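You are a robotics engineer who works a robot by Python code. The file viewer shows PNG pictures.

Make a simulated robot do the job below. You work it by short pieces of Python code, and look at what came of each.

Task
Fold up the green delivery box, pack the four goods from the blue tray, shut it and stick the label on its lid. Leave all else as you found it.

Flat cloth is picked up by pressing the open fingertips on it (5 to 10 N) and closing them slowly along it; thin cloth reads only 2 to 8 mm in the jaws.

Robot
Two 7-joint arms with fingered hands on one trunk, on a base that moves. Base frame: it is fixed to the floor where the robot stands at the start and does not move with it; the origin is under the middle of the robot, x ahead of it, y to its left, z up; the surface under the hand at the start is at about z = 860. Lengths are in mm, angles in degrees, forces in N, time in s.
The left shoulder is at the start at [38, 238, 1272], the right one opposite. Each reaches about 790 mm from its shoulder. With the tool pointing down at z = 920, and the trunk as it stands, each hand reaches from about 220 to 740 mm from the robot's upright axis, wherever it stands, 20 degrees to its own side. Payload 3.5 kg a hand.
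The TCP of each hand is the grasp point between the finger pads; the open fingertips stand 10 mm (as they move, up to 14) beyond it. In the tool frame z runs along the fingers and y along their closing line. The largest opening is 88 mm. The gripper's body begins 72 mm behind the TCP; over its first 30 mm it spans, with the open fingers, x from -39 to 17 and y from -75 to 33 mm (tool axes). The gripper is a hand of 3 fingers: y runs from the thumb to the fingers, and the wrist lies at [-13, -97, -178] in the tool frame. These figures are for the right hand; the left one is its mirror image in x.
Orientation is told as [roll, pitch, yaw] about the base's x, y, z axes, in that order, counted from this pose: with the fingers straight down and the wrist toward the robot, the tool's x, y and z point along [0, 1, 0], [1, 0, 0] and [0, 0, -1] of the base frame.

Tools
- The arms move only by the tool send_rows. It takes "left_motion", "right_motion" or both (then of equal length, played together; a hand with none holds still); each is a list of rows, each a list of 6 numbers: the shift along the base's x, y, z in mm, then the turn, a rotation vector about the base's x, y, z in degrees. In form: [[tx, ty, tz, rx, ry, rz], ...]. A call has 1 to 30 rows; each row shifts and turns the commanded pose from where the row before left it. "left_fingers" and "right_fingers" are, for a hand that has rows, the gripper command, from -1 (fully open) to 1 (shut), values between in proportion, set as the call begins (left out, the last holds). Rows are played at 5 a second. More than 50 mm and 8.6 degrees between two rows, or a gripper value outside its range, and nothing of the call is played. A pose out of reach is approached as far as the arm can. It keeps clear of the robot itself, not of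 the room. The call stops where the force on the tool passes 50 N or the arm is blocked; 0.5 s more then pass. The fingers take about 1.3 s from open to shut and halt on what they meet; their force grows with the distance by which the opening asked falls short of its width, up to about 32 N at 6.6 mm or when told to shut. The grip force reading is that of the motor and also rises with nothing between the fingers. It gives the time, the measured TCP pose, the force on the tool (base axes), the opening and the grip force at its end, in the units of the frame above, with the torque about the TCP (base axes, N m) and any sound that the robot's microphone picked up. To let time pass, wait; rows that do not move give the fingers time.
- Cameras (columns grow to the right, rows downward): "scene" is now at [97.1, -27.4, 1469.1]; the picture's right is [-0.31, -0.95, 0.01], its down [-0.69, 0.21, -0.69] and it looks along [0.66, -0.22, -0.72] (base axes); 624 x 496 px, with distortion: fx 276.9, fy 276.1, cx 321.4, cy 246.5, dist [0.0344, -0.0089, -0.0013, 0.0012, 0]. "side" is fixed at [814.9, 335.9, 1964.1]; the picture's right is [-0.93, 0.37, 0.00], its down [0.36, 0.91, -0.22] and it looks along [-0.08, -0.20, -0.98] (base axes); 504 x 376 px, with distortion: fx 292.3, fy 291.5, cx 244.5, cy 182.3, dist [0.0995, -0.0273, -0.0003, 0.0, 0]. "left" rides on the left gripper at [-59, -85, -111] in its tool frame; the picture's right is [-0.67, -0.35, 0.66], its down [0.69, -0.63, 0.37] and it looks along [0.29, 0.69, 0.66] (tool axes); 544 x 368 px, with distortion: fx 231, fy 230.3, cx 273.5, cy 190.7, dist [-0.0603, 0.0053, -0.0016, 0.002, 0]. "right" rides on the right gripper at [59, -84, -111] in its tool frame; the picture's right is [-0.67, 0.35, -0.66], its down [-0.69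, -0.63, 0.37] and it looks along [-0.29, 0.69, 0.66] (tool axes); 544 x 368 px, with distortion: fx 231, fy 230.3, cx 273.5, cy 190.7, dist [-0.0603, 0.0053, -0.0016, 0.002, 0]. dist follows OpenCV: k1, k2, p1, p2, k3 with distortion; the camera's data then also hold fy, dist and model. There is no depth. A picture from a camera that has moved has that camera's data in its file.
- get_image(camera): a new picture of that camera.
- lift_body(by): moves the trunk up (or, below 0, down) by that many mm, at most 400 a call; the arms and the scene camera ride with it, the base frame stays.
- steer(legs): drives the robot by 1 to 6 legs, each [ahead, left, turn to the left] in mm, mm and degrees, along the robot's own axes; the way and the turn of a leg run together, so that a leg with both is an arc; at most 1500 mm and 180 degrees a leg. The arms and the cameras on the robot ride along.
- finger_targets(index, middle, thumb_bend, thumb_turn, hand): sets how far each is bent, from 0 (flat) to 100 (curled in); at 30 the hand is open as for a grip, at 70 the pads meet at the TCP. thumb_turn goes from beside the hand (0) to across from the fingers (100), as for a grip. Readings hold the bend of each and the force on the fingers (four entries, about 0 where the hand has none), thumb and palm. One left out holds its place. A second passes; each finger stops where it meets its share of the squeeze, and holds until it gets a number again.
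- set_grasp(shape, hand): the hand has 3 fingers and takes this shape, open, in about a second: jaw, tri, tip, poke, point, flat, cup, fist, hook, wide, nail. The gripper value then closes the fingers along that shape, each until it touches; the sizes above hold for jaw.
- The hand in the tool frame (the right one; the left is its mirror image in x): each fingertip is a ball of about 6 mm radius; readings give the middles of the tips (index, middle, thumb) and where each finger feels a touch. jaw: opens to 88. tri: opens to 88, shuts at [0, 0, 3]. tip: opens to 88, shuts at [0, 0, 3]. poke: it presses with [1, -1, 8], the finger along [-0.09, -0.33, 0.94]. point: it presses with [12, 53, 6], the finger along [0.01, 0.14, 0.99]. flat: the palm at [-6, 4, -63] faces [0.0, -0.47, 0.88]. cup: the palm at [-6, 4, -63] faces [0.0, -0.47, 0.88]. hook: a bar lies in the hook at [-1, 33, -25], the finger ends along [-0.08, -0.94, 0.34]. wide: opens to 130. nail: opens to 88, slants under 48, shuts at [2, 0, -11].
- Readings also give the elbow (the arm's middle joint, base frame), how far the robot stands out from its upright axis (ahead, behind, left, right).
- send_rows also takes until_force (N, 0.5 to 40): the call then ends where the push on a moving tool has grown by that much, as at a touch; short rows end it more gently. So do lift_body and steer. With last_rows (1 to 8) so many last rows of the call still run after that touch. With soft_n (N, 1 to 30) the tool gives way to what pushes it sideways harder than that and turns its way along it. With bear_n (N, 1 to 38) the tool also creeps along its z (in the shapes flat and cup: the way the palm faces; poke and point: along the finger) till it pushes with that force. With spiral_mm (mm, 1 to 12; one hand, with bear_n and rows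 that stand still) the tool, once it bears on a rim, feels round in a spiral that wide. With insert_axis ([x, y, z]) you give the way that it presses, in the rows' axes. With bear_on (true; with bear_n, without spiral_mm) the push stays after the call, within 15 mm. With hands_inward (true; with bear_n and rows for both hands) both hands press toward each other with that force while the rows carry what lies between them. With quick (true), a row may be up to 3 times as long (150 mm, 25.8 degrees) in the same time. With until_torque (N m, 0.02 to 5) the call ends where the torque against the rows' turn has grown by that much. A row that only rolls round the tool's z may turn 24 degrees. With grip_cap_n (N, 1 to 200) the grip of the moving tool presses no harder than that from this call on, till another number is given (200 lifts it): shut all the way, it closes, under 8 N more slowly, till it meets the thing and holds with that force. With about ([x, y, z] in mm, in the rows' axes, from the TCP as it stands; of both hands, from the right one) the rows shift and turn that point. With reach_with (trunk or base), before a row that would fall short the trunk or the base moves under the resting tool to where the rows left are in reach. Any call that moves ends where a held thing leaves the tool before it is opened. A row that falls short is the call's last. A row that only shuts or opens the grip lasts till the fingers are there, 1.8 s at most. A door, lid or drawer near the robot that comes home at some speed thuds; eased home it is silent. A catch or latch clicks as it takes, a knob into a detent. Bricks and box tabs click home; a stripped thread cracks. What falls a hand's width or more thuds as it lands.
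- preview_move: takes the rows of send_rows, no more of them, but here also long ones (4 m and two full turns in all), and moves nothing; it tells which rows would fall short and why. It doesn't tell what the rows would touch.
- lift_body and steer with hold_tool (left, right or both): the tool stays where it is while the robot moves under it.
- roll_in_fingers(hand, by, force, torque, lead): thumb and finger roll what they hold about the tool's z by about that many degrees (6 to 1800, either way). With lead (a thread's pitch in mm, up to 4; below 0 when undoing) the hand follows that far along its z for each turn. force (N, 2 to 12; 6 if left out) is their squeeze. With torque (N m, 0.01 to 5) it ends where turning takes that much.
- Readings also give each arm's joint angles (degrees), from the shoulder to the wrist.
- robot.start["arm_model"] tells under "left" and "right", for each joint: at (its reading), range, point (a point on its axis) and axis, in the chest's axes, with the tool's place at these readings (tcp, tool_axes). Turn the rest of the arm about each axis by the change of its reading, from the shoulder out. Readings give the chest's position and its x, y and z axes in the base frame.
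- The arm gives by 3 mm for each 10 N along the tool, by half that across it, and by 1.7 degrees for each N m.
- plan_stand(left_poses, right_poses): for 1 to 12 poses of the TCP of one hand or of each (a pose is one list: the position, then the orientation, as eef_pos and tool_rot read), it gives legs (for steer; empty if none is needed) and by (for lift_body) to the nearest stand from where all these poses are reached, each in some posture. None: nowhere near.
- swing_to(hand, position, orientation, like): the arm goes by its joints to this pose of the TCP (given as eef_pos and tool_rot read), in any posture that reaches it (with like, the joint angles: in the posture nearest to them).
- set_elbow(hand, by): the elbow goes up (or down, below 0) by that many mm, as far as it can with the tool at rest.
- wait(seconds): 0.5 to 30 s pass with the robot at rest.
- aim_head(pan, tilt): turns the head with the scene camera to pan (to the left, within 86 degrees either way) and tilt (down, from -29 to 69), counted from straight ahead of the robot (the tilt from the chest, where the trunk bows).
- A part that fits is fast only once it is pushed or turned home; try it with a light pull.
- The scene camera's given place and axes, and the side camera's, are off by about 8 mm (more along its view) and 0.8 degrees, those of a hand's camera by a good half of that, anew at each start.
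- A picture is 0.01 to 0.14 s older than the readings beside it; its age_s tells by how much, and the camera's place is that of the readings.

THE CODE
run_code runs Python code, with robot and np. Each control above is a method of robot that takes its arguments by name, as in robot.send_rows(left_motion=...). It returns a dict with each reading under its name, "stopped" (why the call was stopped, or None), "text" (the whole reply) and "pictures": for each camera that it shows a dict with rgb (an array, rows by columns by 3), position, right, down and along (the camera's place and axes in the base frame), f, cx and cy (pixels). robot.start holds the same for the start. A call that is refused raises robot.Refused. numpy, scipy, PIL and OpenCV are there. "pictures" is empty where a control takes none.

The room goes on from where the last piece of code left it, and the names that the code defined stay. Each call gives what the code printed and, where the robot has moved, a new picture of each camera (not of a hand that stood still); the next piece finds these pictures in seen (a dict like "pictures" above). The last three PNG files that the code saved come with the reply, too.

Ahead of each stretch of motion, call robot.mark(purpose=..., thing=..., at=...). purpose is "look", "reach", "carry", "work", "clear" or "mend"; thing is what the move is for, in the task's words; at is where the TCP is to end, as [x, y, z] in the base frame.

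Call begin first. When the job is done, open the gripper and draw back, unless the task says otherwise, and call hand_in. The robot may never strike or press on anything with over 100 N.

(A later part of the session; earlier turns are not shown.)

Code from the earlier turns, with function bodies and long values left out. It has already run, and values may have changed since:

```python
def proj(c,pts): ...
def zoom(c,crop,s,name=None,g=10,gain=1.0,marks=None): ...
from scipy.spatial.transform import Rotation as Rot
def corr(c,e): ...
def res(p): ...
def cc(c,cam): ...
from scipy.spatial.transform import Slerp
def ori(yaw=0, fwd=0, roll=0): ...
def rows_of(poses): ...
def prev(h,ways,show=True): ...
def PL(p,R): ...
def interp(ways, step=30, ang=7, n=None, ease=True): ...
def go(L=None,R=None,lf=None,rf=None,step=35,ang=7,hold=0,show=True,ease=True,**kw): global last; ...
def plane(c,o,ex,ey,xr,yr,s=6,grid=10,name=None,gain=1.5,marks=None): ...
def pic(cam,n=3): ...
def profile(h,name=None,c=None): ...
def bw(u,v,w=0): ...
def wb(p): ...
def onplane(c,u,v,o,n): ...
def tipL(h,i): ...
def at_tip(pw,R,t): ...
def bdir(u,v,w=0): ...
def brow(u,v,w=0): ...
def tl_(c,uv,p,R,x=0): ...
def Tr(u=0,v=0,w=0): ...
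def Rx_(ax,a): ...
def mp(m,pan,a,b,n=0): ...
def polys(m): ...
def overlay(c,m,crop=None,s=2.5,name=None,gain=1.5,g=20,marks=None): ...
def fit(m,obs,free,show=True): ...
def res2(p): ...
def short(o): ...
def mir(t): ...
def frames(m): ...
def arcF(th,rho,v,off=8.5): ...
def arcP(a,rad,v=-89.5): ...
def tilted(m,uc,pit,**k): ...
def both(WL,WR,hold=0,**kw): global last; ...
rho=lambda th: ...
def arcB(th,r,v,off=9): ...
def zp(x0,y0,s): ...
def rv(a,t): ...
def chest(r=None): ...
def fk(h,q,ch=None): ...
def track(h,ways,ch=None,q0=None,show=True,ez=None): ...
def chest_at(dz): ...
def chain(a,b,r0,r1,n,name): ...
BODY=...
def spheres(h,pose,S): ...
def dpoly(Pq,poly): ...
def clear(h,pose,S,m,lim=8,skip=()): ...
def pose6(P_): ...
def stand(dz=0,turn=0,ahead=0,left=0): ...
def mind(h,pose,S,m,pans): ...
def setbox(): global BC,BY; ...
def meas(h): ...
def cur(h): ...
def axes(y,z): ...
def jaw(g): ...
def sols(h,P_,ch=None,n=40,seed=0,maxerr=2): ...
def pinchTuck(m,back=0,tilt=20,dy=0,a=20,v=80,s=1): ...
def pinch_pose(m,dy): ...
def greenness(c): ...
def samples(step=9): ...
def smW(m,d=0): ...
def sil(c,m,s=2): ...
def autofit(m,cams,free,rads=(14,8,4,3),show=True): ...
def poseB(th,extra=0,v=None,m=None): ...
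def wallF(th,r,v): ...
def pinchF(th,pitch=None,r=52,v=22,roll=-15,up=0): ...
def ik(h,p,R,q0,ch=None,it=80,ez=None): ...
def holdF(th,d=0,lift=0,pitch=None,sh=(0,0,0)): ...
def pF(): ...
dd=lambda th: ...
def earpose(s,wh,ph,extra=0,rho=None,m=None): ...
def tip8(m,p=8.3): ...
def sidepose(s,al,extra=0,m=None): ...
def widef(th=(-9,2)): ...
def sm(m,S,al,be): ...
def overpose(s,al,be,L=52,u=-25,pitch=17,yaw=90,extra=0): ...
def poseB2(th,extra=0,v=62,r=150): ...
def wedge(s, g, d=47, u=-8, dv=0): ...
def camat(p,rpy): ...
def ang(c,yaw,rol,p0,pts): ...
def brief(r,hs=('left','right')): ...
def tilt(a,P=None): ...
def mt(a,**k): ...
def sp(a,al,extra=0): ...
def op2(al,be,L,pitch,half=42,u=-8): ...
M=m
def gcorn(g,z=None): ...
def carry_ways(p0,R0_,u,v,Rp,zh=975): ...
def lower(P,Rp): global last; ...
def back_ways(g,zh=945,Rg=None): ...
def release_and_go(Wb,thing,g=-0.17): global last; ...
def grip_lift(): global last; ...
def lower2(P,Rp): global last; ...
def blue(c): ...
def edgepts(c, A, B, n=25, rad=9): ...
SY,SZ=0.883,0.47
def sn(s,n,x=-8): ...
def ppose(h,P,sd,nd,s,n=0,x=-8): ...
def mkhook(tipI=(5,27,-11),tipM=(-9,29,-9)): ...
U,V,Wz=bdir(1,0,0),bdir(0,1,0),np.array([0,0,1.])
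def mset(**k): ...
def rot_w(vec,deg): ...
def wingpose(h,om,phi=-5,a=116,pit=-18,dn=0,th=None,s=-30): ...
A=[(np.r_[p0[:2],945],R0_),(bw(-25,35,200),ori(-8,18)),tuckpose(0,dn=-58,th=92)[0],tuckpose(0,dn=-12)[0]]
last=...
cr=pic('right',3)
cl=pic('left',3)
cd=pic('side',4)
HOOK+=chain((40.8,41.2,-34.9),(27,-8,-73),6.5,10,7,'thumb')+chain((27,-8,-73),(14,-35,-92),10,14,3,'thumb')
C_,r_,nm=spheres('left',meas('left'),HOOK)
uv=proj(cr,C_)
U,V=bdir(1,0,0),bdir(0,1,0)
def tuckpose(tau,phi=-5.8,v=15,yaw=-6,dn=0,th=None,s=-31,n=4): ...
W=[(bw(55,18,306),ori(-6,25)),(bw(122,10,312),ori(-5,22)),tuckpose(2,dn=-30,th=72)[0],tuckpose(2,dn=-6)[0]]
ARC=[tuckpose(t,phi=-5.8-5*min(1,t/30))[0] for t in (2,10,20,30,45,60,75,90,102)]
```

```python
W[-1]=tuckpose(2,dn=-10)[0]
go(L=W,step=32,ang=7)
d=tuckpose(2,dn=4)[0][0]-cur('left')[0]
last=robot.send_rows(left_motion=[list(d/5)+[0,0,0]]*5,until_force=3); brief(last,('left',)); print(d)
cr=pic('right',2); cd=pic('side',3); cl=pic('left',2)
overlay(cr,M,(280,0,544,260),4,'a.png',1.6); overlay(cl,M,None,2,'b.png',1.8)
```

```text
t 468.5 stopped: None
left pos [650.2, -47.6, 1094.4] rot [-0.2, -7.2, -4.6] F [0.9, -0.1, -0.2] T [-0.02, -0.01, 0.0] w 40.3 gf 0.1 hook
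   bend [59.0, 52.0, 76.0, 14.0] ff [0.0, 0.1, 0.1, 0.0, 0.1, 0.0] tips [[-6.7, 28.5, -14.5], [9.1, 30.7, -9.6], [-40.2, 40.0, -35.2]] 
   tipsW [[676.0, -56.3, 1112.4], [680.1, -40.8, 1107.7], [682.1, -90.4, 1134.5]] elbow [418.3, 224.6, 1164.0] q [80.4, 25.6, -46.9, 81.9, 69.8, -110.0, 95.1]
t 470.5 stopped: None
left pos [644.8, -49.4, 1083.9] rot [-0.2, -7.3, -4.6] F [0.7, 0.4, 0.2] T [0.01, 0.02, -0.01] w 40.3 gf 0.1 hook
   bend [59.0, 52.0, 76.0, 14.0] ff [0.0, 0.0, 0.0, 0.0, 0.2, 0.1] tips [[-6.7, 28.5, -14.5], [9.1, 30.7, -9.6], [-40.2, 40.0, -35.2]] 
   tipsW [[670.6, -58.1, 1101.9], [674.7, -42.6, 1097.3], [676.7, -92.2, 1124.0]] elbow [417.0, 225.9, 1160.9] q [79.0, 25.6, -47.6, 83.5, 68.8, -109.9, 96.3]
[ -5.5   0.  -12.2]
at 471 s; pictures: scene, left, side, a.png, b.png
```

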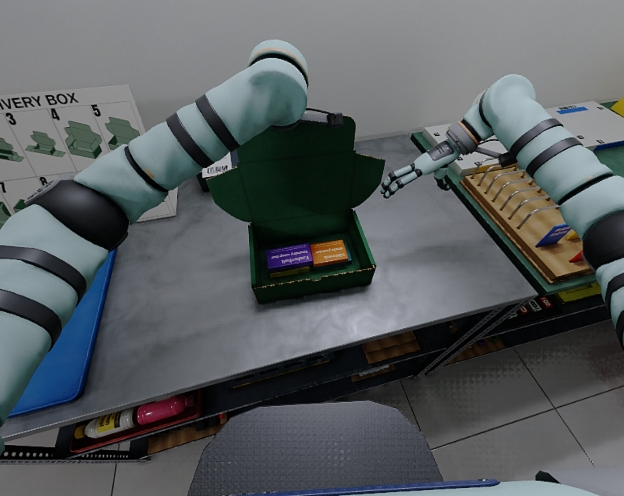

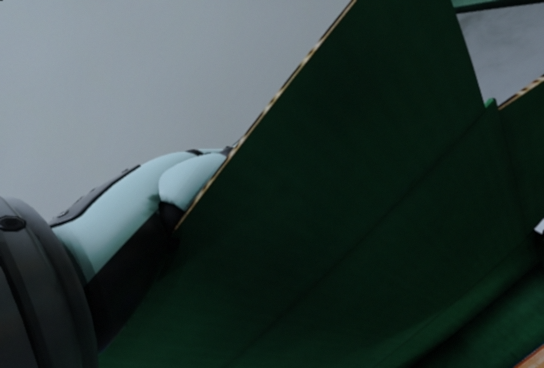

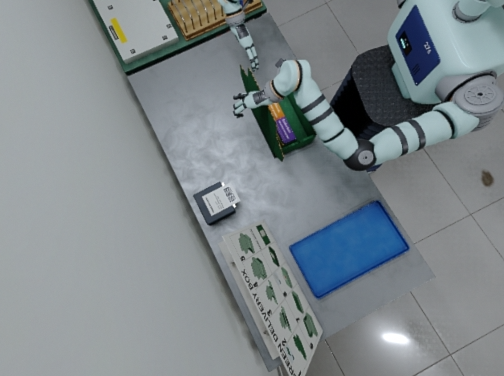

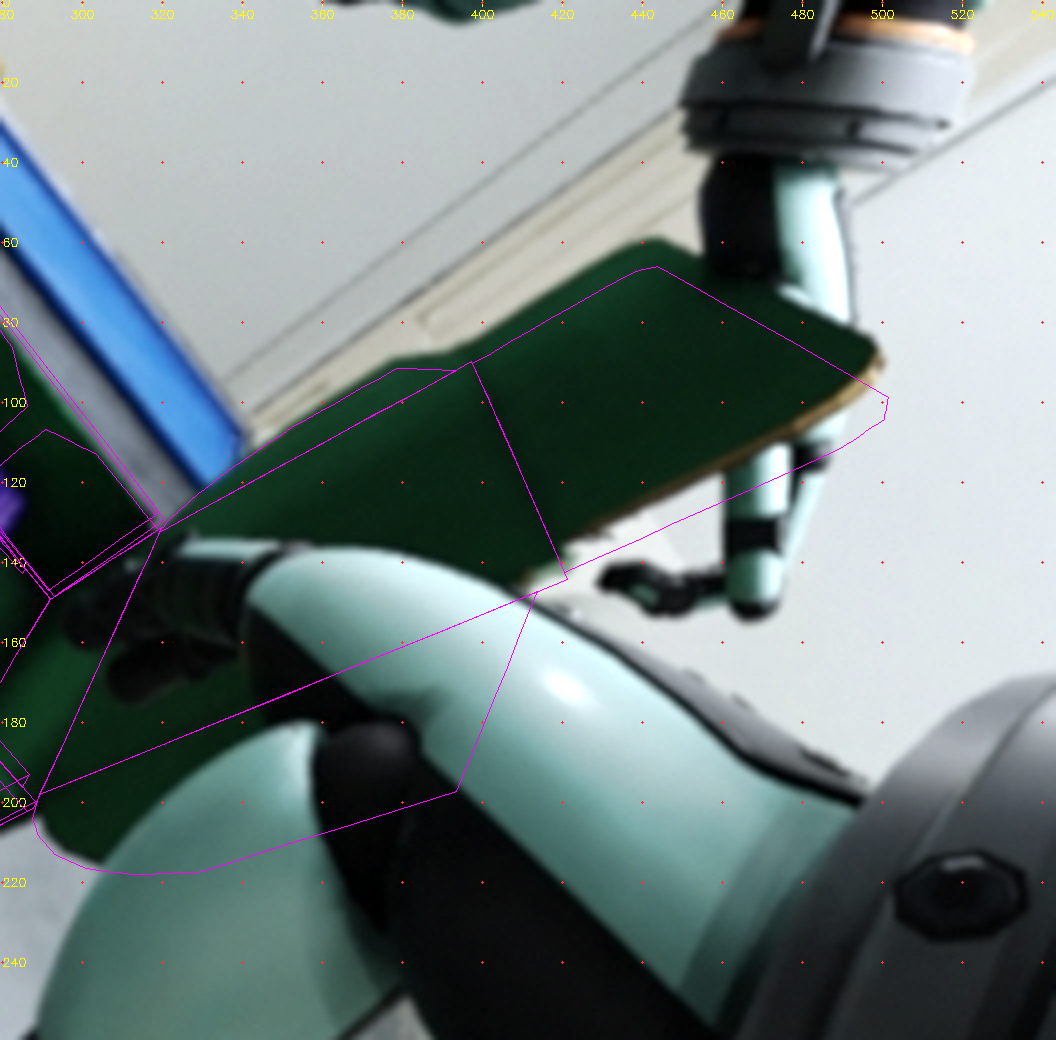

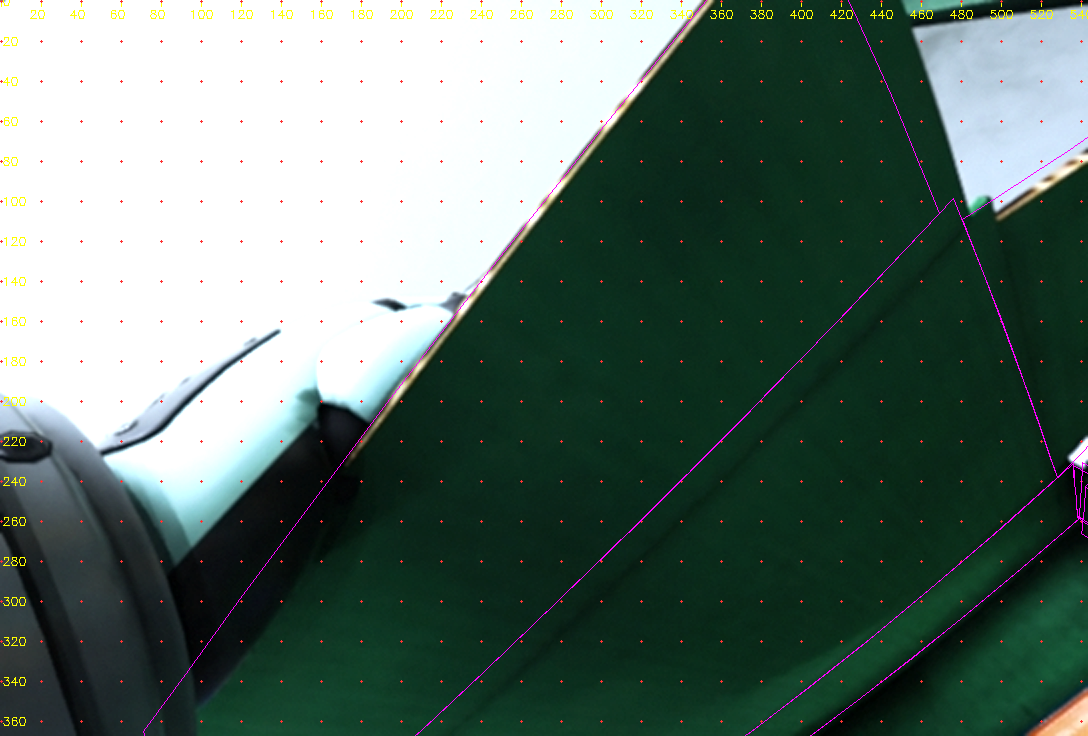

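```python
M3=autofit(M,[cr,cd,cl],['lid','tuck'],(10,5,3))
p,R=meas('left')
def insn(h,P):
    p,R=meas(h); t=R.T@(np.array(P)-p); d=t[1:]-[4,-63]
    return np.round([d@[SY,SZ],d@[-SZ,SY],t[0]*(-1 if h=='left' else 1)],1)
for v in (-30,-10,10,30): print(v,insn('left',mp(M3,'tuck',67,v)))
overlay(cr,M3,(380,0,544,170),6,'a.png',1.8,marks=proj(cr,np.array([p+R@(sn(s,n,x)*[-1,1,1]) for s,n,x in ((0,0,-8),(-30,0,-8),(-60,0,-8),(-60,10,-8),(-30,10,-8),(30,0,-8))])))
```

```text
{'lid': -1.0, 'tuck': 4.5} n 401 med 0.95
-30 [-39.1   3.5  36.7]
-10 [-41.1   4.2  16.8]
10 [-43.1   4.9  -3.1]
30 [-45.1   5.6 -22.9]
at 471 s; pictures: a.png
```

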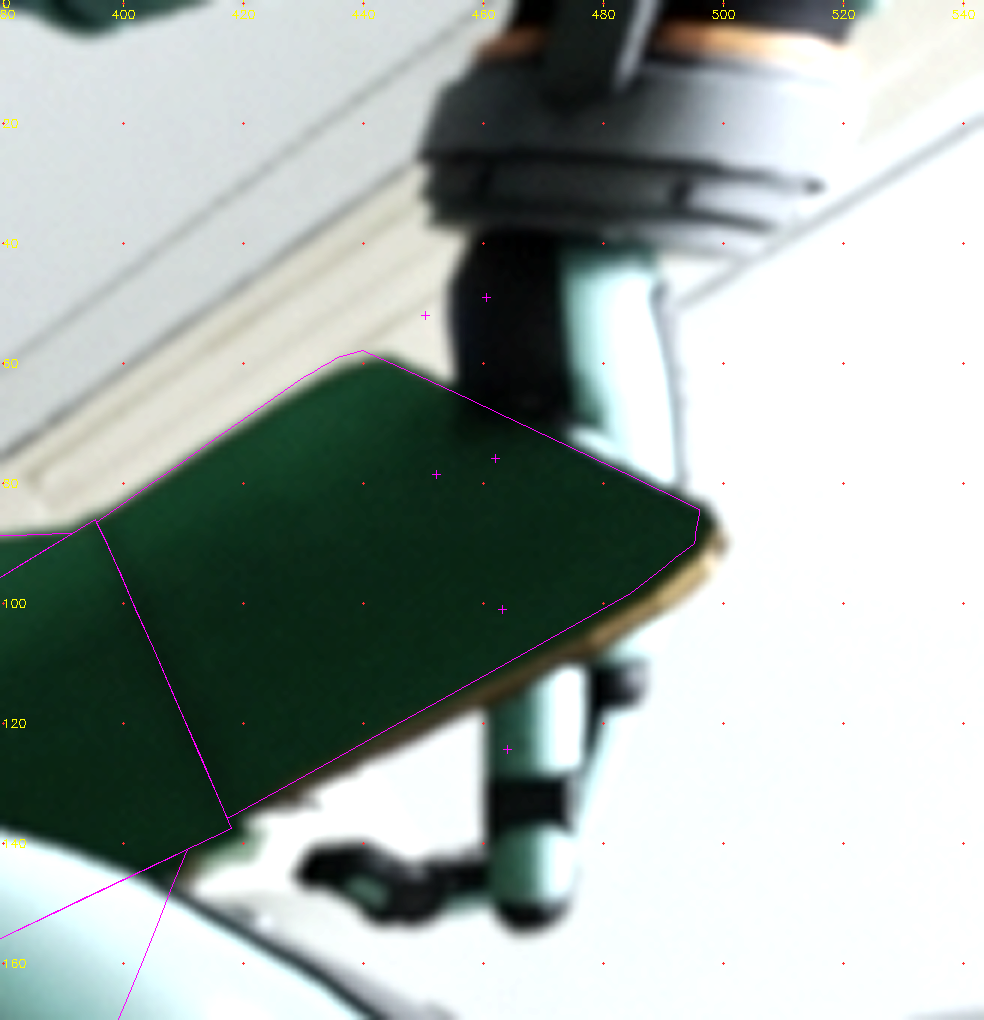

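```python
thT=lambda t:np.interp(t,[4,12,20,45,75,102],[69,76,82,92,102,110])
phT=lambda t:np.interp(t,[4,20,45,102],[-3,-8,-10,-9])
tp=lambda t:tuckpose(t,phi=phT(t),th=thT(t),s=-41,n=4.5)
for t in (4,12,20,30,45,60,75,90,102): ps,m=tp(t); print(t,np.round(wb(ps[0])),clear('left',ps,HOOK,m,3))
print(np.round(wb(meas('left')[0])))
robot.mark(purpose='work',thing='tuck flap of the box lid',at=tp(102)[0][0].tolist())
ps=[cur('left')]+[tp(t)[0] for t in (9,14,20,26,33,40)]
last=robot.send_rows(left_motion=rows_of(ps),until_force=20); brief(last,('left',))
cr=pic('right',2); overlay(cr,tp(40)[1],(280,0,544,260),4,'a.png',1.6)
```

```text
4 [135.   2. 226.] {'palm-tuck': 0, 'thumb-tuck': -4}
12 [141.   2. 229.] {'palm-tuck': 0, 'thumb-tuck': -4}
20 [145.   1. 231.] {'palm-tuck': 0, 'thumb-tuck': -4}
30 [141.   1. 231.] {'palm-tuck': 0, 'thumb-tuck': -3}
45 [135.   0. 228.] {'palm-tuck': 1, 'thumb-tuck': -3}
60 [126.  -0. 222.] {'palm-tuck': 1, 'thumb-tuck': -3}
75 [120.  -1. 214.] {'palm-tuck': 1, 'thumb-tuck': -3}
90 [117.  -1. 204.] {'palm-tuck': 1, 'thumb-tuck': -3}
102 [118.  -1. 195.] {'palm-tuck': 1, 'thumb-tuck': -3}
[134.   2. 224.]
t 472.2 stopped: None
left pos [646.4, -50.6, 1091.9] rot [-0.1, -23.9, -4.2] F [0.5, -0.4, 9.5] T [0.13, 0.57, 0.04] w 40.3 gf 0.1 hook
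   bend [59.0, 52.0, 76.0, 13.0] ff [0.0, 0.1, 0.1, 0.0, 1.5, 9.5] tips [[-6.7, 28.5, -14.5], [9.1, 30.7, -9.6], [-41.0, 40.9, -35.2]] 
   tipsW [[666.0, -58.7, 1116.7], [671.2, -43.3, 1113.1], [666.4, -93.1, 1140.7]] elbow [413.5, 244.8, 1142.8] q [75.6, 28.4, -52.9, 94.2, 50.4, -105.2, 102.7]
  > left_touch: [-, -, [-10.6, -27.0, -80.2]]
at 472 s; pictures: scene, left, side, a.png
```

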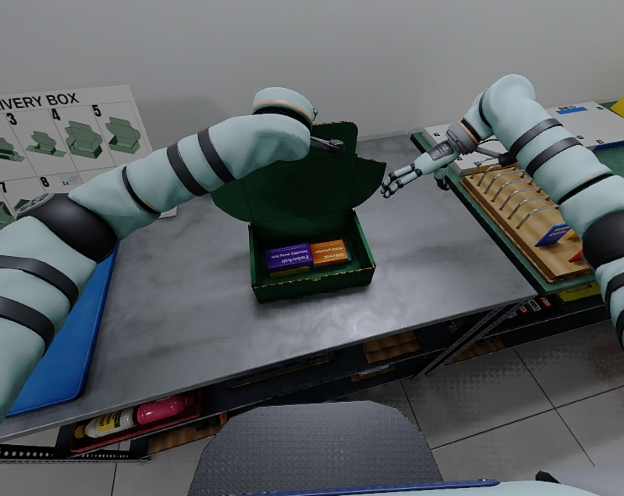

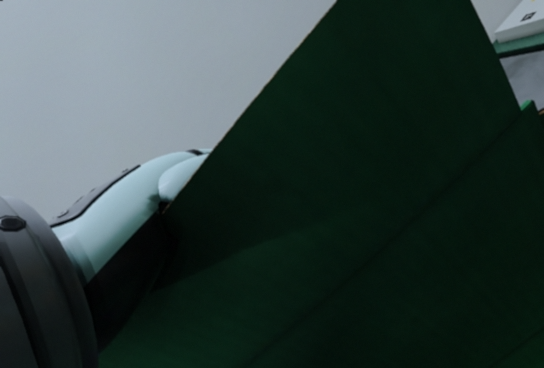

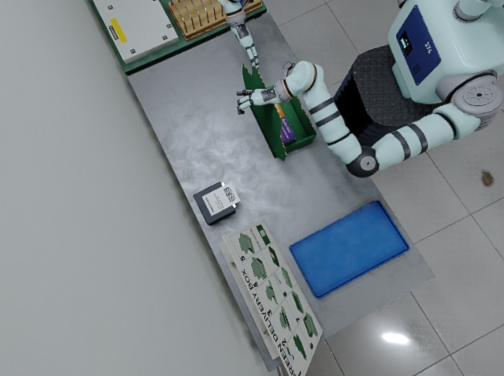

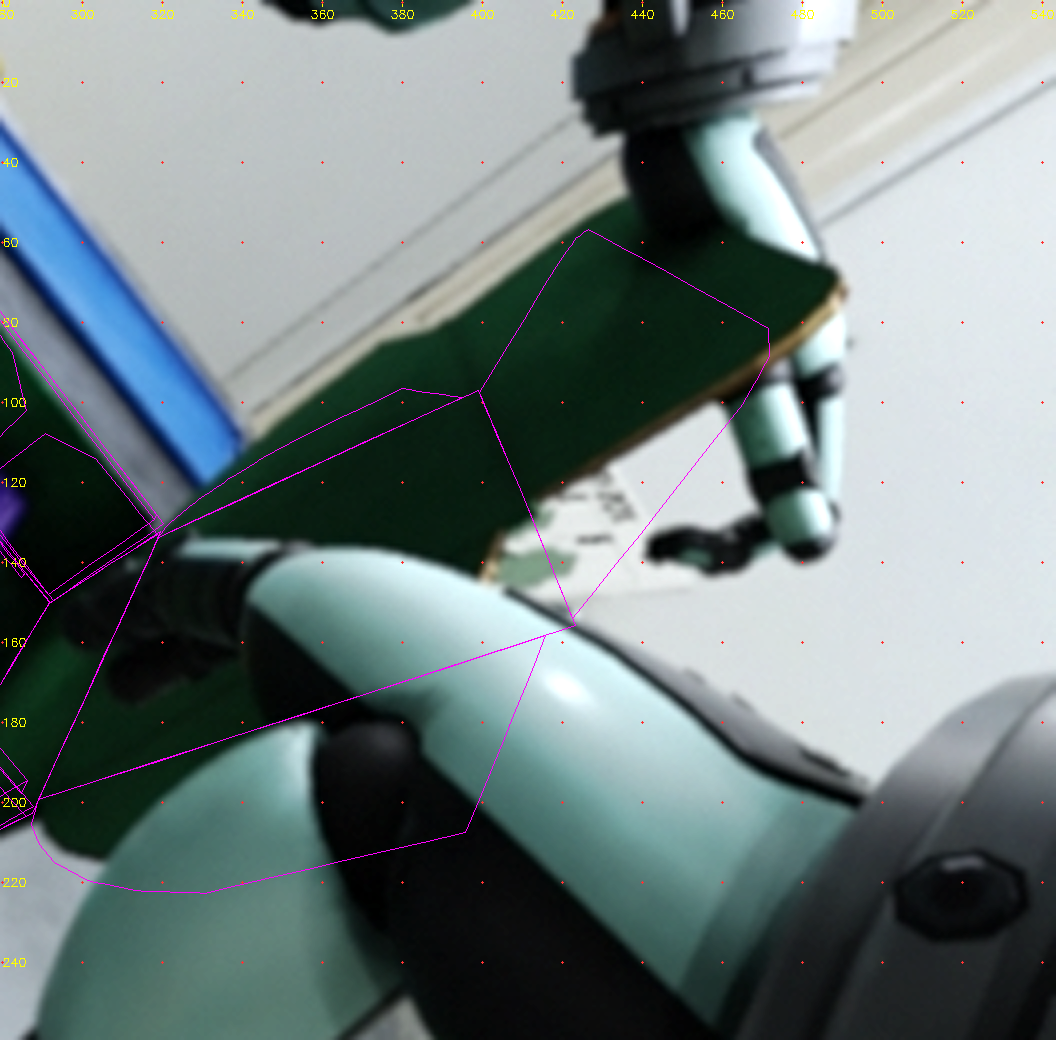

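```python
cr=pic('right',3); cd=pic('side',3); cl=pic('left',2); cs=pic('scene',2)
M3=autofit(mset(lid=4,tuck=5),[cr,cd,cl,cs],['lid','tuck'],(14,8,4,3))
for v in (-30,-10,10,30): print(v,insn('left',mp(M3,'tuck',67,v)))
print(np.round(wb(mp(M3,'tuck',67,0)),1),np.round(wb(mp(M3,'tuck',0,0)),1))
overlay(cr,M3,(280,0,544,260),4,'a.png',1.6);overlay(cl,M3,None,2,'b.png',2.2); overlay(cs,M3,(200,80,400,315),4,'c.png')
```

```text
{'lid': 4.5, 'tuck': 0.5} n 665 med 0.87
-30 [-38.3  -3.6  36.8]
-10 [-40.3  -3.5  16.9]
10 [-42.3  -3.4  -3. ]
30 [-44.3  -3.3 -22.9]
[ 72.2  -0.  298. ] [ 75.8  -0.  231.1]
at 472 s; pictures: a.png, b.png, c.png
```

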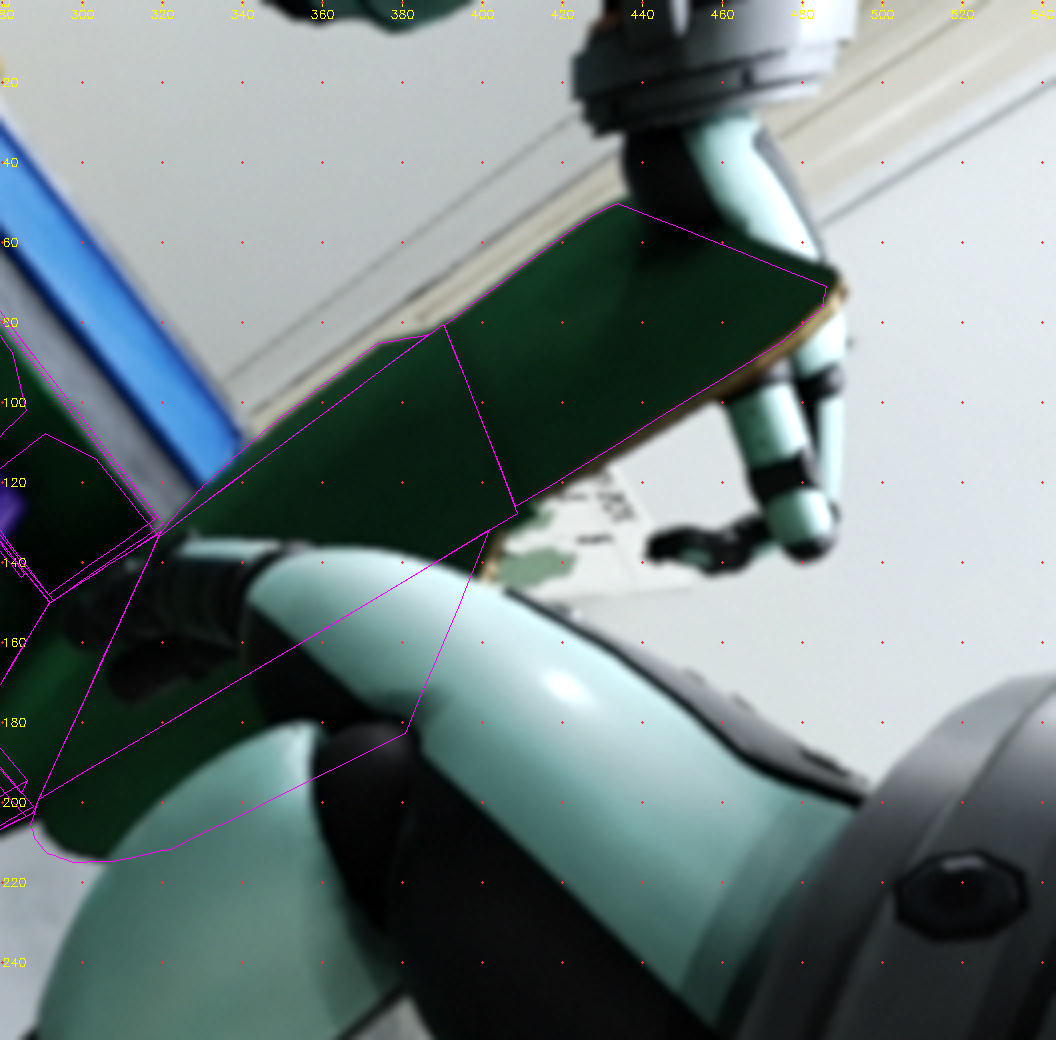

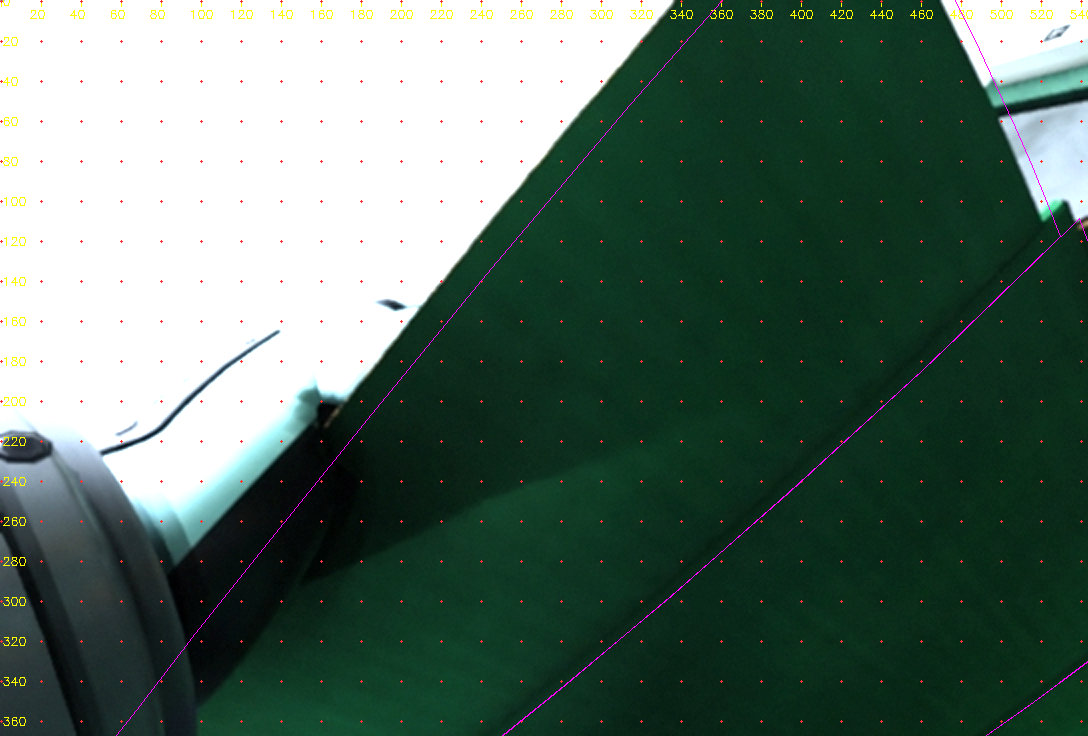

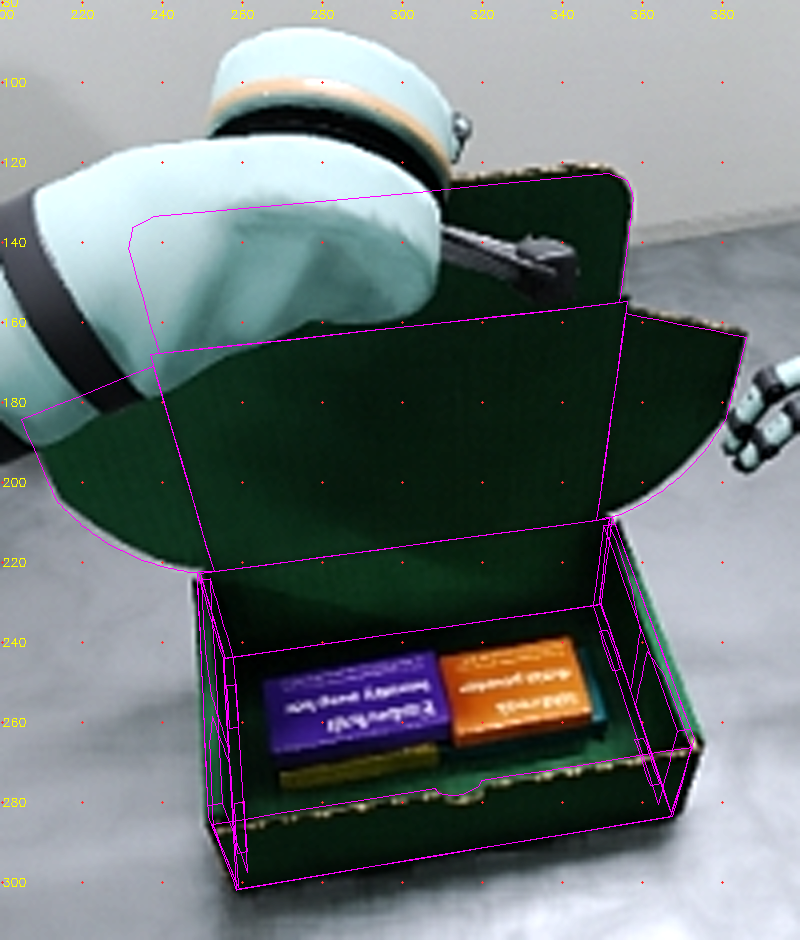

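```python
last=robot.set_grasp(shape='hook',hand='right'); brief(last)
M.update(lid=4.5,tuck=1)
def backpose(phi,dn=0,v=-84,a=92,th=75,pit=-10):
    m=mset(lid=phi+2); P=mp(m,'lid',a,v)-U*1.4
    th=np.radians(th); p=np.radians(pit); Uh=U*np.cos(p)+Wz*np.sin(p)
    sd=Uh*np.sin(th)+V*np.cos(th); nd=-Uh*np.cos(th)+V*np.sin(th)
    ps=ppose('right',P,sd,nd,55,-1,0)
    C_,r_,_=spheres('right',ps,HOOK); f=frames(m)['lid']; nrm=f[:3,2]*np.sign(f[:3,2]@U)
    pen=np.max((C_-f[:3,3])@nrm+r_+1.35)
    return (ps[0]-U*(pen+dn),ps[1]),m
b0=backpose(2.5,dn=14)[0]
pR,RR=cur('right')
mid=(0.5*(pR+b0[0])-U*38,Slerp([0,1],Rot.from_matrix([RR,b0[1]]))(0.6).as_matrix())
WR=[mid,b0]
CL,rL,_=spheres('left',meas('left'),HOOK)
for p in interp([cur('right')]+WR,20,10):
    C_,r_,_=spheres('right',p,HOOK); dd=(np.linalg.norm(C_[:,None]-CL[None],axis=2)-r_[:,None]-rL[None]).min()
    print(np.round(wb(p[0])),clear('right',p,HOOK,M,16),round(dd))
print(clear('right',backpose(-5)[0],HOOK,mset(lid=-3,tuck=30),8))
print(short(prev('right',WR+[backpose(-5)[0]],False)))
track('right',interp([cur('right')]+WR,60,25));
```

```text
t 473.8 stopped: None
left pos [646.4, -50.8, 1091.7] rot [-0.1, -23.8, -4.1] F [-0.1, -0.9, 8.6] T [0.12, 0.51, 0.02] w 40.3 gf 0.0 hook
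   bend [59.0, 52.0, 75.0, 13.0] ff [0.0, 0.0, 0.0, 0.0, 1.3, 9.3] tips [[-6.7, 28.5, -14.5], [9.1, 30.7, -9.6], [-41.0, 40.9, -35.2]] 
   tipsW [[666.1, -58.9, 1116.5], [671.2, -43.4, 1112.9], [666.6, -93.3, 1140.5]] elbow [413.5, 244.8, 1142.8] q [75.7, 28.4, -52.8, 94.2, 50.6, -105.4, 102.7]
right pos [557.5, -292.8, 1001.6] rot [-0.7, -5.4, 94.3] F [-0.6, 0.4, 0.9] T [0.01, -0.01, -0.01] w 40.0 gf 0.0 hook
   bend [58.0, 51.0, 74.0, 15.0] ff [0.0, 0.1, 0.1, 0.0, 0.1, 0.1] tips [[6.3, 27.8, -13.2], [-7.9, 32.3, -7.9], [40.7, 40.4, -35.6]] 
   tipsW [[549.1, -266.9, 1017.3], [562.9, -260.9, 1012.6], [513.7, -259.1, 1040.3]] elbow [289.0, -432.2, 1128.0] q [63.1, 47.7, -36.0, 62.0, 143.5, -113.0, -41.4]
  > left_touch: [-, -, [-10.8, -27.2, -80.1]]
[  40. -239.  142.] {} 160
[  36. -230.  144.] {} 152
[  31. -220.  145.] {} 145
[  26. -210.  147.] {'middle-wR': 15} 135
[  21. -200.  149.] {'middle-wR': 14} 125
[  15. -189.  151.] {'middle-wR': 13} 116
[   9. -177.  153.] {'middle-wR': 13} 108
[   3. -166.  155.] {'middle-wR': 14} 101
[  -3. -154.  157.] {} 96
[  -8. -142.  159.] {} 92
[  -8. -127.  162.] {} 87
[  -4. -110.  165.] {} 83
[ -0. -94. 168.] {'middle-wR': 14} 80
[  4. -78. 171.] {'middle-lid': 14, 'middle-wR': 13} 79
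[  7. -63. 173.] {'middle-lid': 13, 'middle-wR': 14} 79
[ 11. -49. 176.] {'middle-lid': 14} 77
[ 14. -35. 178.] {'middle-lid': 15} 75
{'index-lid': 4, 'middle-lid': 1}
every row is in reach
[ 558 -293 1002] q [  64   47  -36   60  144 -114  -42] err 0 0.0 elb [ 292 -429 1133] wr [ 576 -405 1170]
[ 546 -271 1005] q [  61   48  -36   62  149 -108  -32] err 0 0.0 elb [ 283 -435 1122] wr [ 568 -411 1151]
[ 534 -248 1010] q [ 55  49 -34  68 151 -97 -22] err 0 0.0 elb [ 265 -447 1104] wr [ 549 -413 1127]
[ 520 -222 1014] q [ 47  51 -32  77 150 -81 -12] err 0 0.0 elb [ 235 -461 1081] wr [ 516 -407 1099]
[ 506 -195 1019] q [ 38  53 -31  90 146 -60  -2] err 0 0.0 elb [ 198 -474 1060] wr [ 472 -388 1072]
[ 511 -158 1026] q [ 35  53 -35  99 137 -37  10] err 0 0.0 elb [ 186 -475 1051] wr [ 443 -347 1055]
[ 519 -122 1032] q [ 42  58 -51 108 124  -7  27] err 0 0.0 elb [ 201 -484 1080] wr [ 417 -297 1047]
[ 526  -89 1038] q [ 61  60 -77 114 133  26  24] err 0 0.0 elb [ 248 -475 1137] wr [ 395 -244 1049]
at 474 s; pictures: scene, right, side
```

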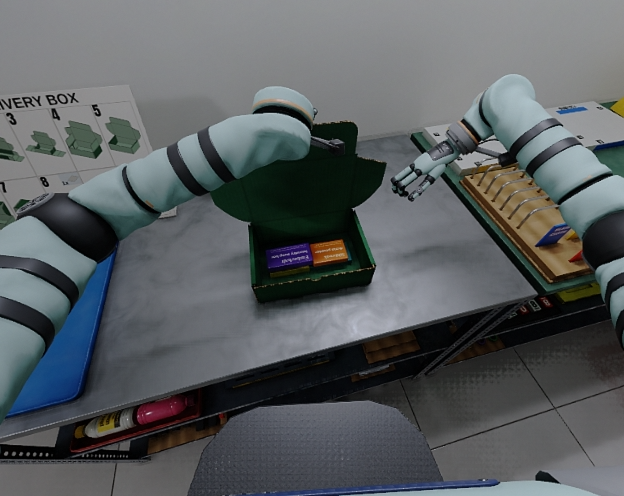

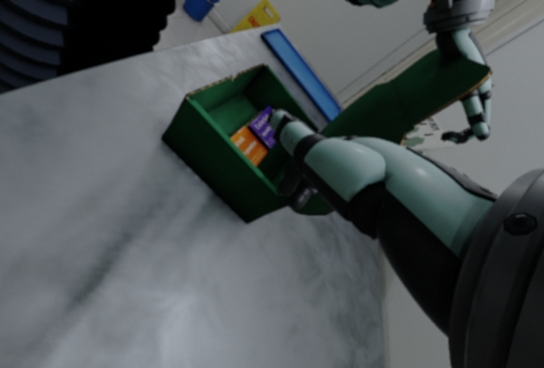

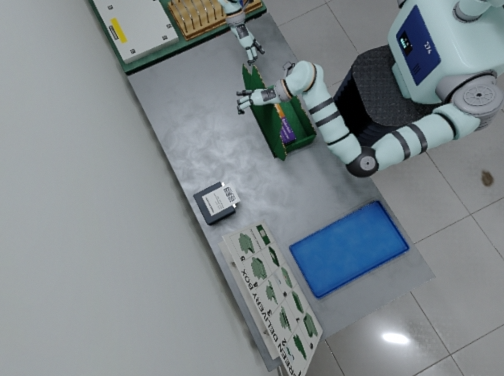

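```python
robot.mark(purpose='reach',thing='box lid',at=b0[0].tolist())
WR[0]=(mid[0]-U*10,mid[1])
go(R=WR,step=36,ang=8); print(last['left_finger forces'],last['left_ft_force'])
robot.mark(purpose='work',thing='tuck flap of the box lid',at=tp(102)[0][0].tolist())
def tp2(t,phi,n,th): return tuckpose(t,phi=phi,th=th-(phi+6),s=-41,n=n)
seq=[(1,2.5,-7.2,88,7),(1,2.5,-7.2,88,1),(8,0.5,-7.2,88,0),(16,-2,-7,89,0),(24,-4.3,-7,90,0),(32,-6.3,-6.5,91,0)]
print(np.round(wb(cur('left')[0]),1),[np.round(wb(tp2(t,p,n,th)[0][0]),1) for t,p,n,th,dn in seq])
off=cur('left')[0]-tp2(*seq[0][:4])[0][0]; print(off,np.degrees((Rot.from_matrix(cur('left')[1]@tp2(*seq[0][:4])[0][1].T)).as_rotvec()))
```

```text
t 478.1 stopped: None
right pos [523.5, -90.1, 1037.5] rot [87.7, 9.9, -11.7] F [-0.1, 0.4, 0.9] T [0.0, 0.0, 0.03] w 39.9 gf 0.1 hook
   bend [59.0, 53.0, 78.0, 13.0] ff [0.0, 0.1, 0.1, 0.1, 0.1, 0.0] tips [[7.0, 27.8, -13.5], [-7.9, 30.6, -7.7], [41.5, 40.2, -35.8]] 
   tipsW [[548.9, -108.9, 1040.1], [550.1, -103.8, 1024.8], [562.6, -133.0, 1072.9]] elbow [246.6, -474.3, 1141.3] q [61.1, 60.2, -77.6, 115.2, 133.4, 26.2, 23.6]
  > left_touch: [-, -, [-10.2, -27.8, -79.9]]
[0.0, 0.1, 0.0, 0.1, 2.5, 9.4] [-0.5, -0.5, 8.9]
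[135.9   0.5 229.7] [array([135.2,   0.3, 230.5]), array([135.2,   0.3, 230.5]), array([134.8,   0.3, 230. ]), array([136.3,   0.2, 230. ]), array([137.2,   0. , 228.9]), array([137.2,  -0.1, 227.4])]
[ 0.7  0.2 -0.8] [-0.1  1.4  0.4]
at 478 s; pictures: scene, right, side
```

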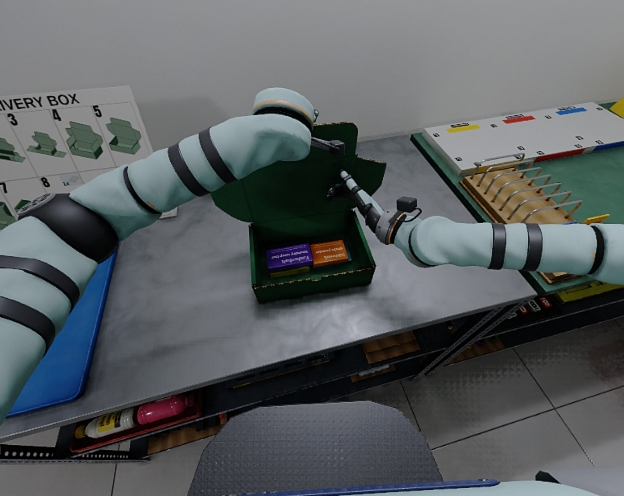

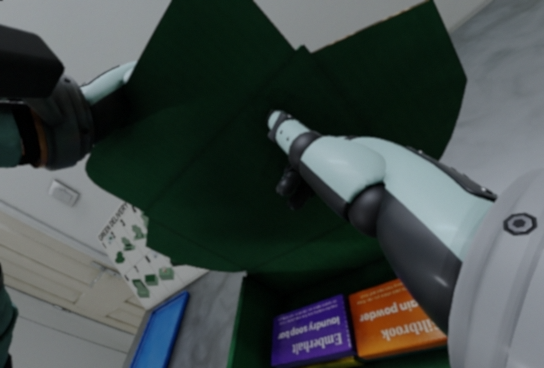

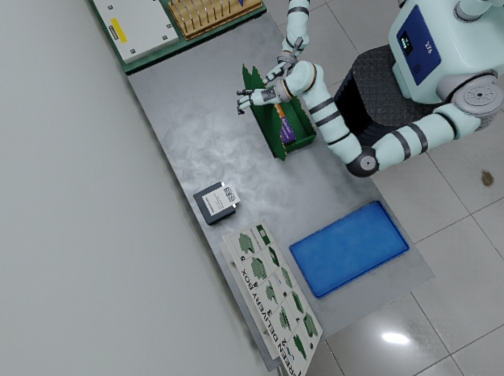

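```python
PL=[tp2(*seq[0][:4])[0]]+[tp2(*s[:4])[0] for s in seq]
PR=[cur('right')]+[backpose(s[1],dn=s[4])[0] for s in seq]
last=robot.send_rows(left_motion=rows_of(PL)+[[0.]*6],right_motion=rows_of(PR)+[[0.]*6],until_force=14); brief(last)
cr=pic('right',2); cd=pic('side',3); cl=pic('left',2); cs=pic('scene',2)
M3=autofit(mset(lid=-4,tuck=30),[cr,cd,cl,cs],['lid','tuck','x','yaw'],(14,8,4,3))
for v in (-10,10): print(v,insn('left',mp(M3,'tuck',67,v)))
overlay(cr,M3,None,2,'a.png',2.2);overlay(cl,M3,None,2,'b.png',2.2)
```

```text
t 480.2 stopped: None
left pos [647.7, -50.8, 1091.5] rot [-0.2, -25.7, -3.9] F [1.8, -0.9, 16.6] T [0.2, 1.05, 0.22] w 40.3 gf 0.1 hook
   bend [59.0, 52.0, 79.0, 13.0] ff [0.0, 0.0, 0.0, 0.0, 11.0, 13.9] tips [[-6.7, 28.5, -14.5], [9.1, 30.7, -9.6], [-40.6, 39.7, -34.1]] 
   tipsW [[666.6, -58.8, 1116.9], [671.8, -43.3, 1113.4], [665.8, -92.6, 1139.6]] elbow [414.1, 247.5, 1141.4] q [75.1, 28.3, -53.6, 94.1, 47.7, -103.9, 103.0]
right pos [551.0, -86.3, 1037.6] rot [87.5, 9.8, -11.8] F [-4.8, 1.4, 0.8] T [-0.03, 0.01, -0.18] w 39.5 gf 0.1 hook
   bend [59.0, 54.0, 78.0, 13.0] ff [0.1, 4.9, 0.0, 0.1, 0.0, 0.0] tips [[7.0, 27.8, -13.5], [-8.0, 29.8, -7.9], [41.5, 40.2, -35.8]] 
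   tipsW [[576.4, -105.1, 1040.3], [576.8, -100.1, 1025.0], [590.0, -129.1, 1073.2]] elbow [260.3, -463.3, 1135.1] q [62.3, 56.8, -76.4, 108.3, 133.8, 22.0, 26.4]
  > left_touch: [-, -, [-9.4, -28.2, -79.0]]
  > right_touch: [-, [-7.1, 60.5, -33.0], -]
{'lid': -0.1, 'tuck': 18.9, 'x': 515.1, 'yaw': 1.9} n 494 med 0.83
-10 [-39.4  -3.1  16.3]
10 [-41.4  -3.1  -3.6]
at 480 s; pictures: scene, right, side, a.png, b.png
```

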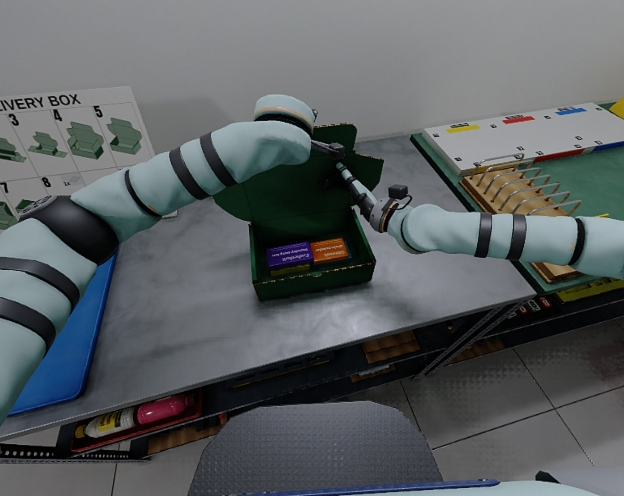

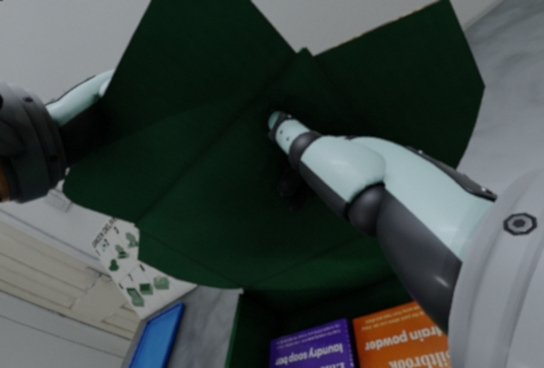

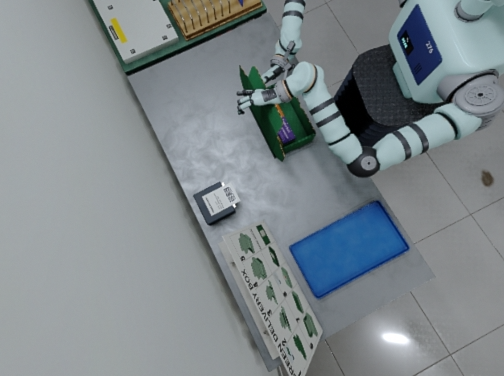

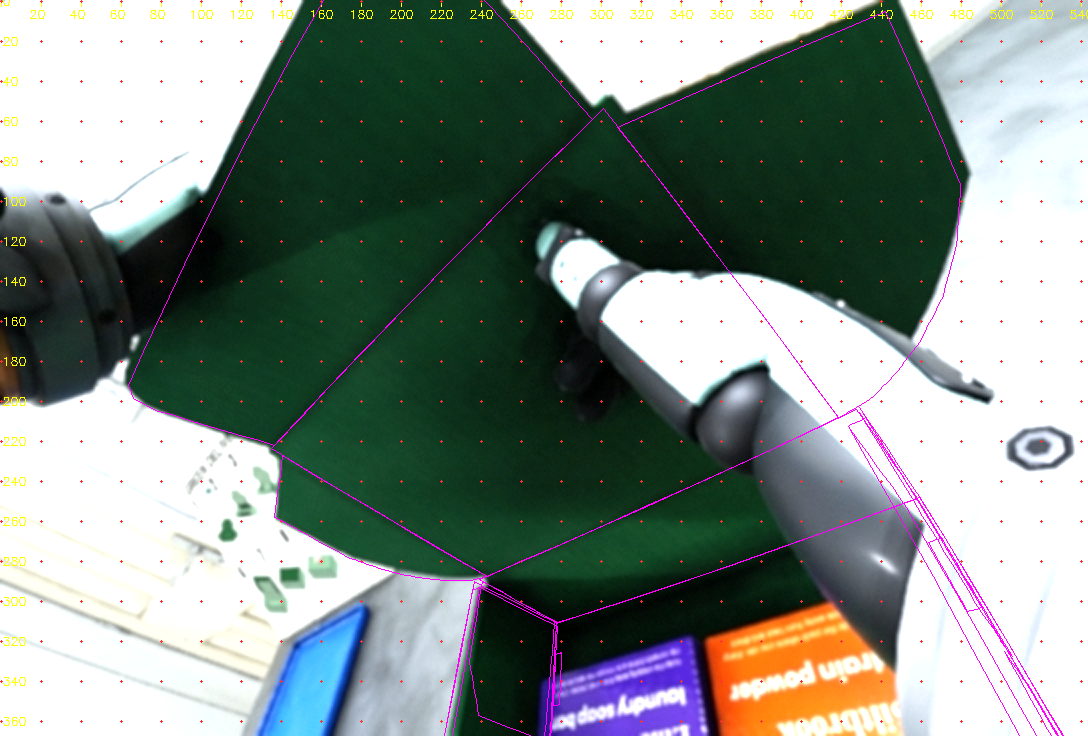

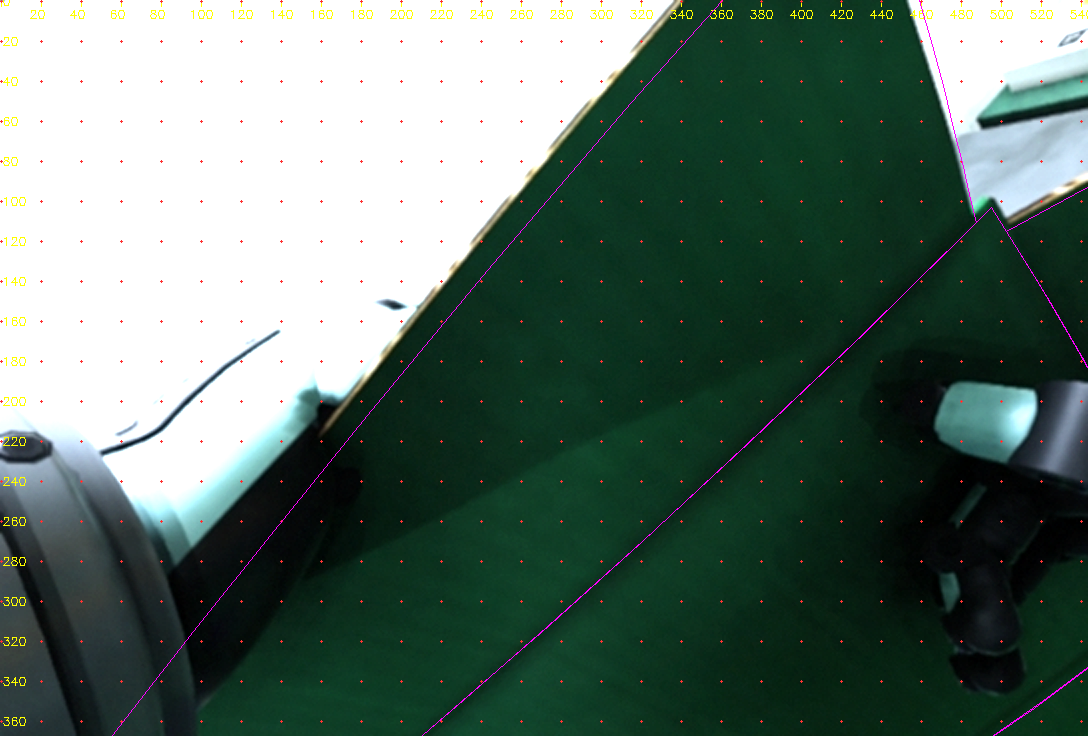

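```python
M.update(x=515,yaw=1.8,lid=-0.1,tuck=19); setbox(); U,V=bdir(1,0,0),bdir(0,1,0)
print(np.round(wb(cur('left')[0]),1),np.round(wb(tp2(19,-2.1,-9,91)[0][0]),1))
seq=[(26,-2.3,-8.5,93),(33,-2.5,-8,95),(40,-2.8,-7.5,97),(47,-3,-7,99),(54,-3.2,-7,101),(61,-3.5,-6.5,103)]
PL=[cur('left')]+[tp2(*s)[0] for s in seq]
print([np.round(wb(p[0])).tolist() for p in PL])
last=robot.send_rows(left_motion=rows_of(PL)+[[0.]*6]*2,until_force=14); brief(last)
cr=pic('right',2); cd=pic('side',3); cl=pic('left',2); cs=pic('scene',2)
M3=autofit(mset(lid=-1,tuck=58),[cr,cd,cl,cs],['lid','tuck','x','yaw'],(14,8,4,3))
for v in (-10,10): print(v,insn('left',mp(M3,'tuck',67,v)))
overlay(cr,M3,None,2,'a.png',2.2);overlay(cl,M3,None,2,'b.png',2.2)
```

```text
[133.4  -0.2 227.6] [135.6  -0.1 229.5]
[[133.0, -0.0, 228.0], [131.0, -0.0, 230.0], [127.0, -1.0, 229.0], [123.0, -1.0, 228.0], [119.0, -1.0, 226.0], [116.0, -1.0, 223.0], [114.0, -1.0, 219.0]]
t 482.3 stopped: None
left pos [628.3, -52.3, 1079.0] rot [0.1, -40.4, -3.8] F [-1.3, 0.0, 4.8] T [0.03, 0.35, 0.04] w 40.3 gf 0.0 hook
   bend [59.0, 52.0, 79.0, 13.0] ff [0.0, 0.0, 0.1, 0.0, 3.5, 2.5] tips [[-6.7, 28.5, -14.5], [9.1, 30.7, -9.6], [-40.9, 39.0, -35.6]] 
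   tipsW [[640.1, -59.8, 1108.5], [646.0, -44.4, 1106.2], [632.2, -93.6, 1131.3]] elbow [403.2, 258.6, 1108.4] q [69.3, 28.6, -59.7, 102.9, 28.0, -105.3, 111.3]
right pos [554.6, -87.8, 1037.8] rot [87.6, 9.8, -11.5] F [-0.4, -0.3, -0.4] T [0.0, -0.03, -0.02] w 39.9 gf 0.0 hook
   bend [59.0, 53.0, 78.0, 13.0] ff [0.0, 0.1, 0.1, 0.0, 0.1, 0.1] tips [[7.0, 27.8, -13.5], [-8.0, 31.5, -9.2], [41.5, 40.2, -35.8]] 
   tipsW [[580.1, -106.4, 1040.5], [581.8, -103.1, 1024.9], [593.8, -130.5, 1073.3]] elbow [255.6, -464.0, 1136.3] q [62.2, 56.9, -76.1, 108.3, 133.6, 21.6, 26.6]
  > left_mean force: [-0.79, -0.38, 5.54]
  > left_touch: [-, -, [-9.9, -28.0, -72.6]]
  > right_mean force: [-0.7, -0.16, 0.11]
{'lid': -5.9, 'tuck': 63.6, 'x': 510.9, 'yaw': 2.5} n 512 med 0.78
-10 [-30.4  -4.1  14.7]
10 [-32.6  -4.5  -5.1]
at 482 s; pictures: scene, left, side, a.png, b.png
```

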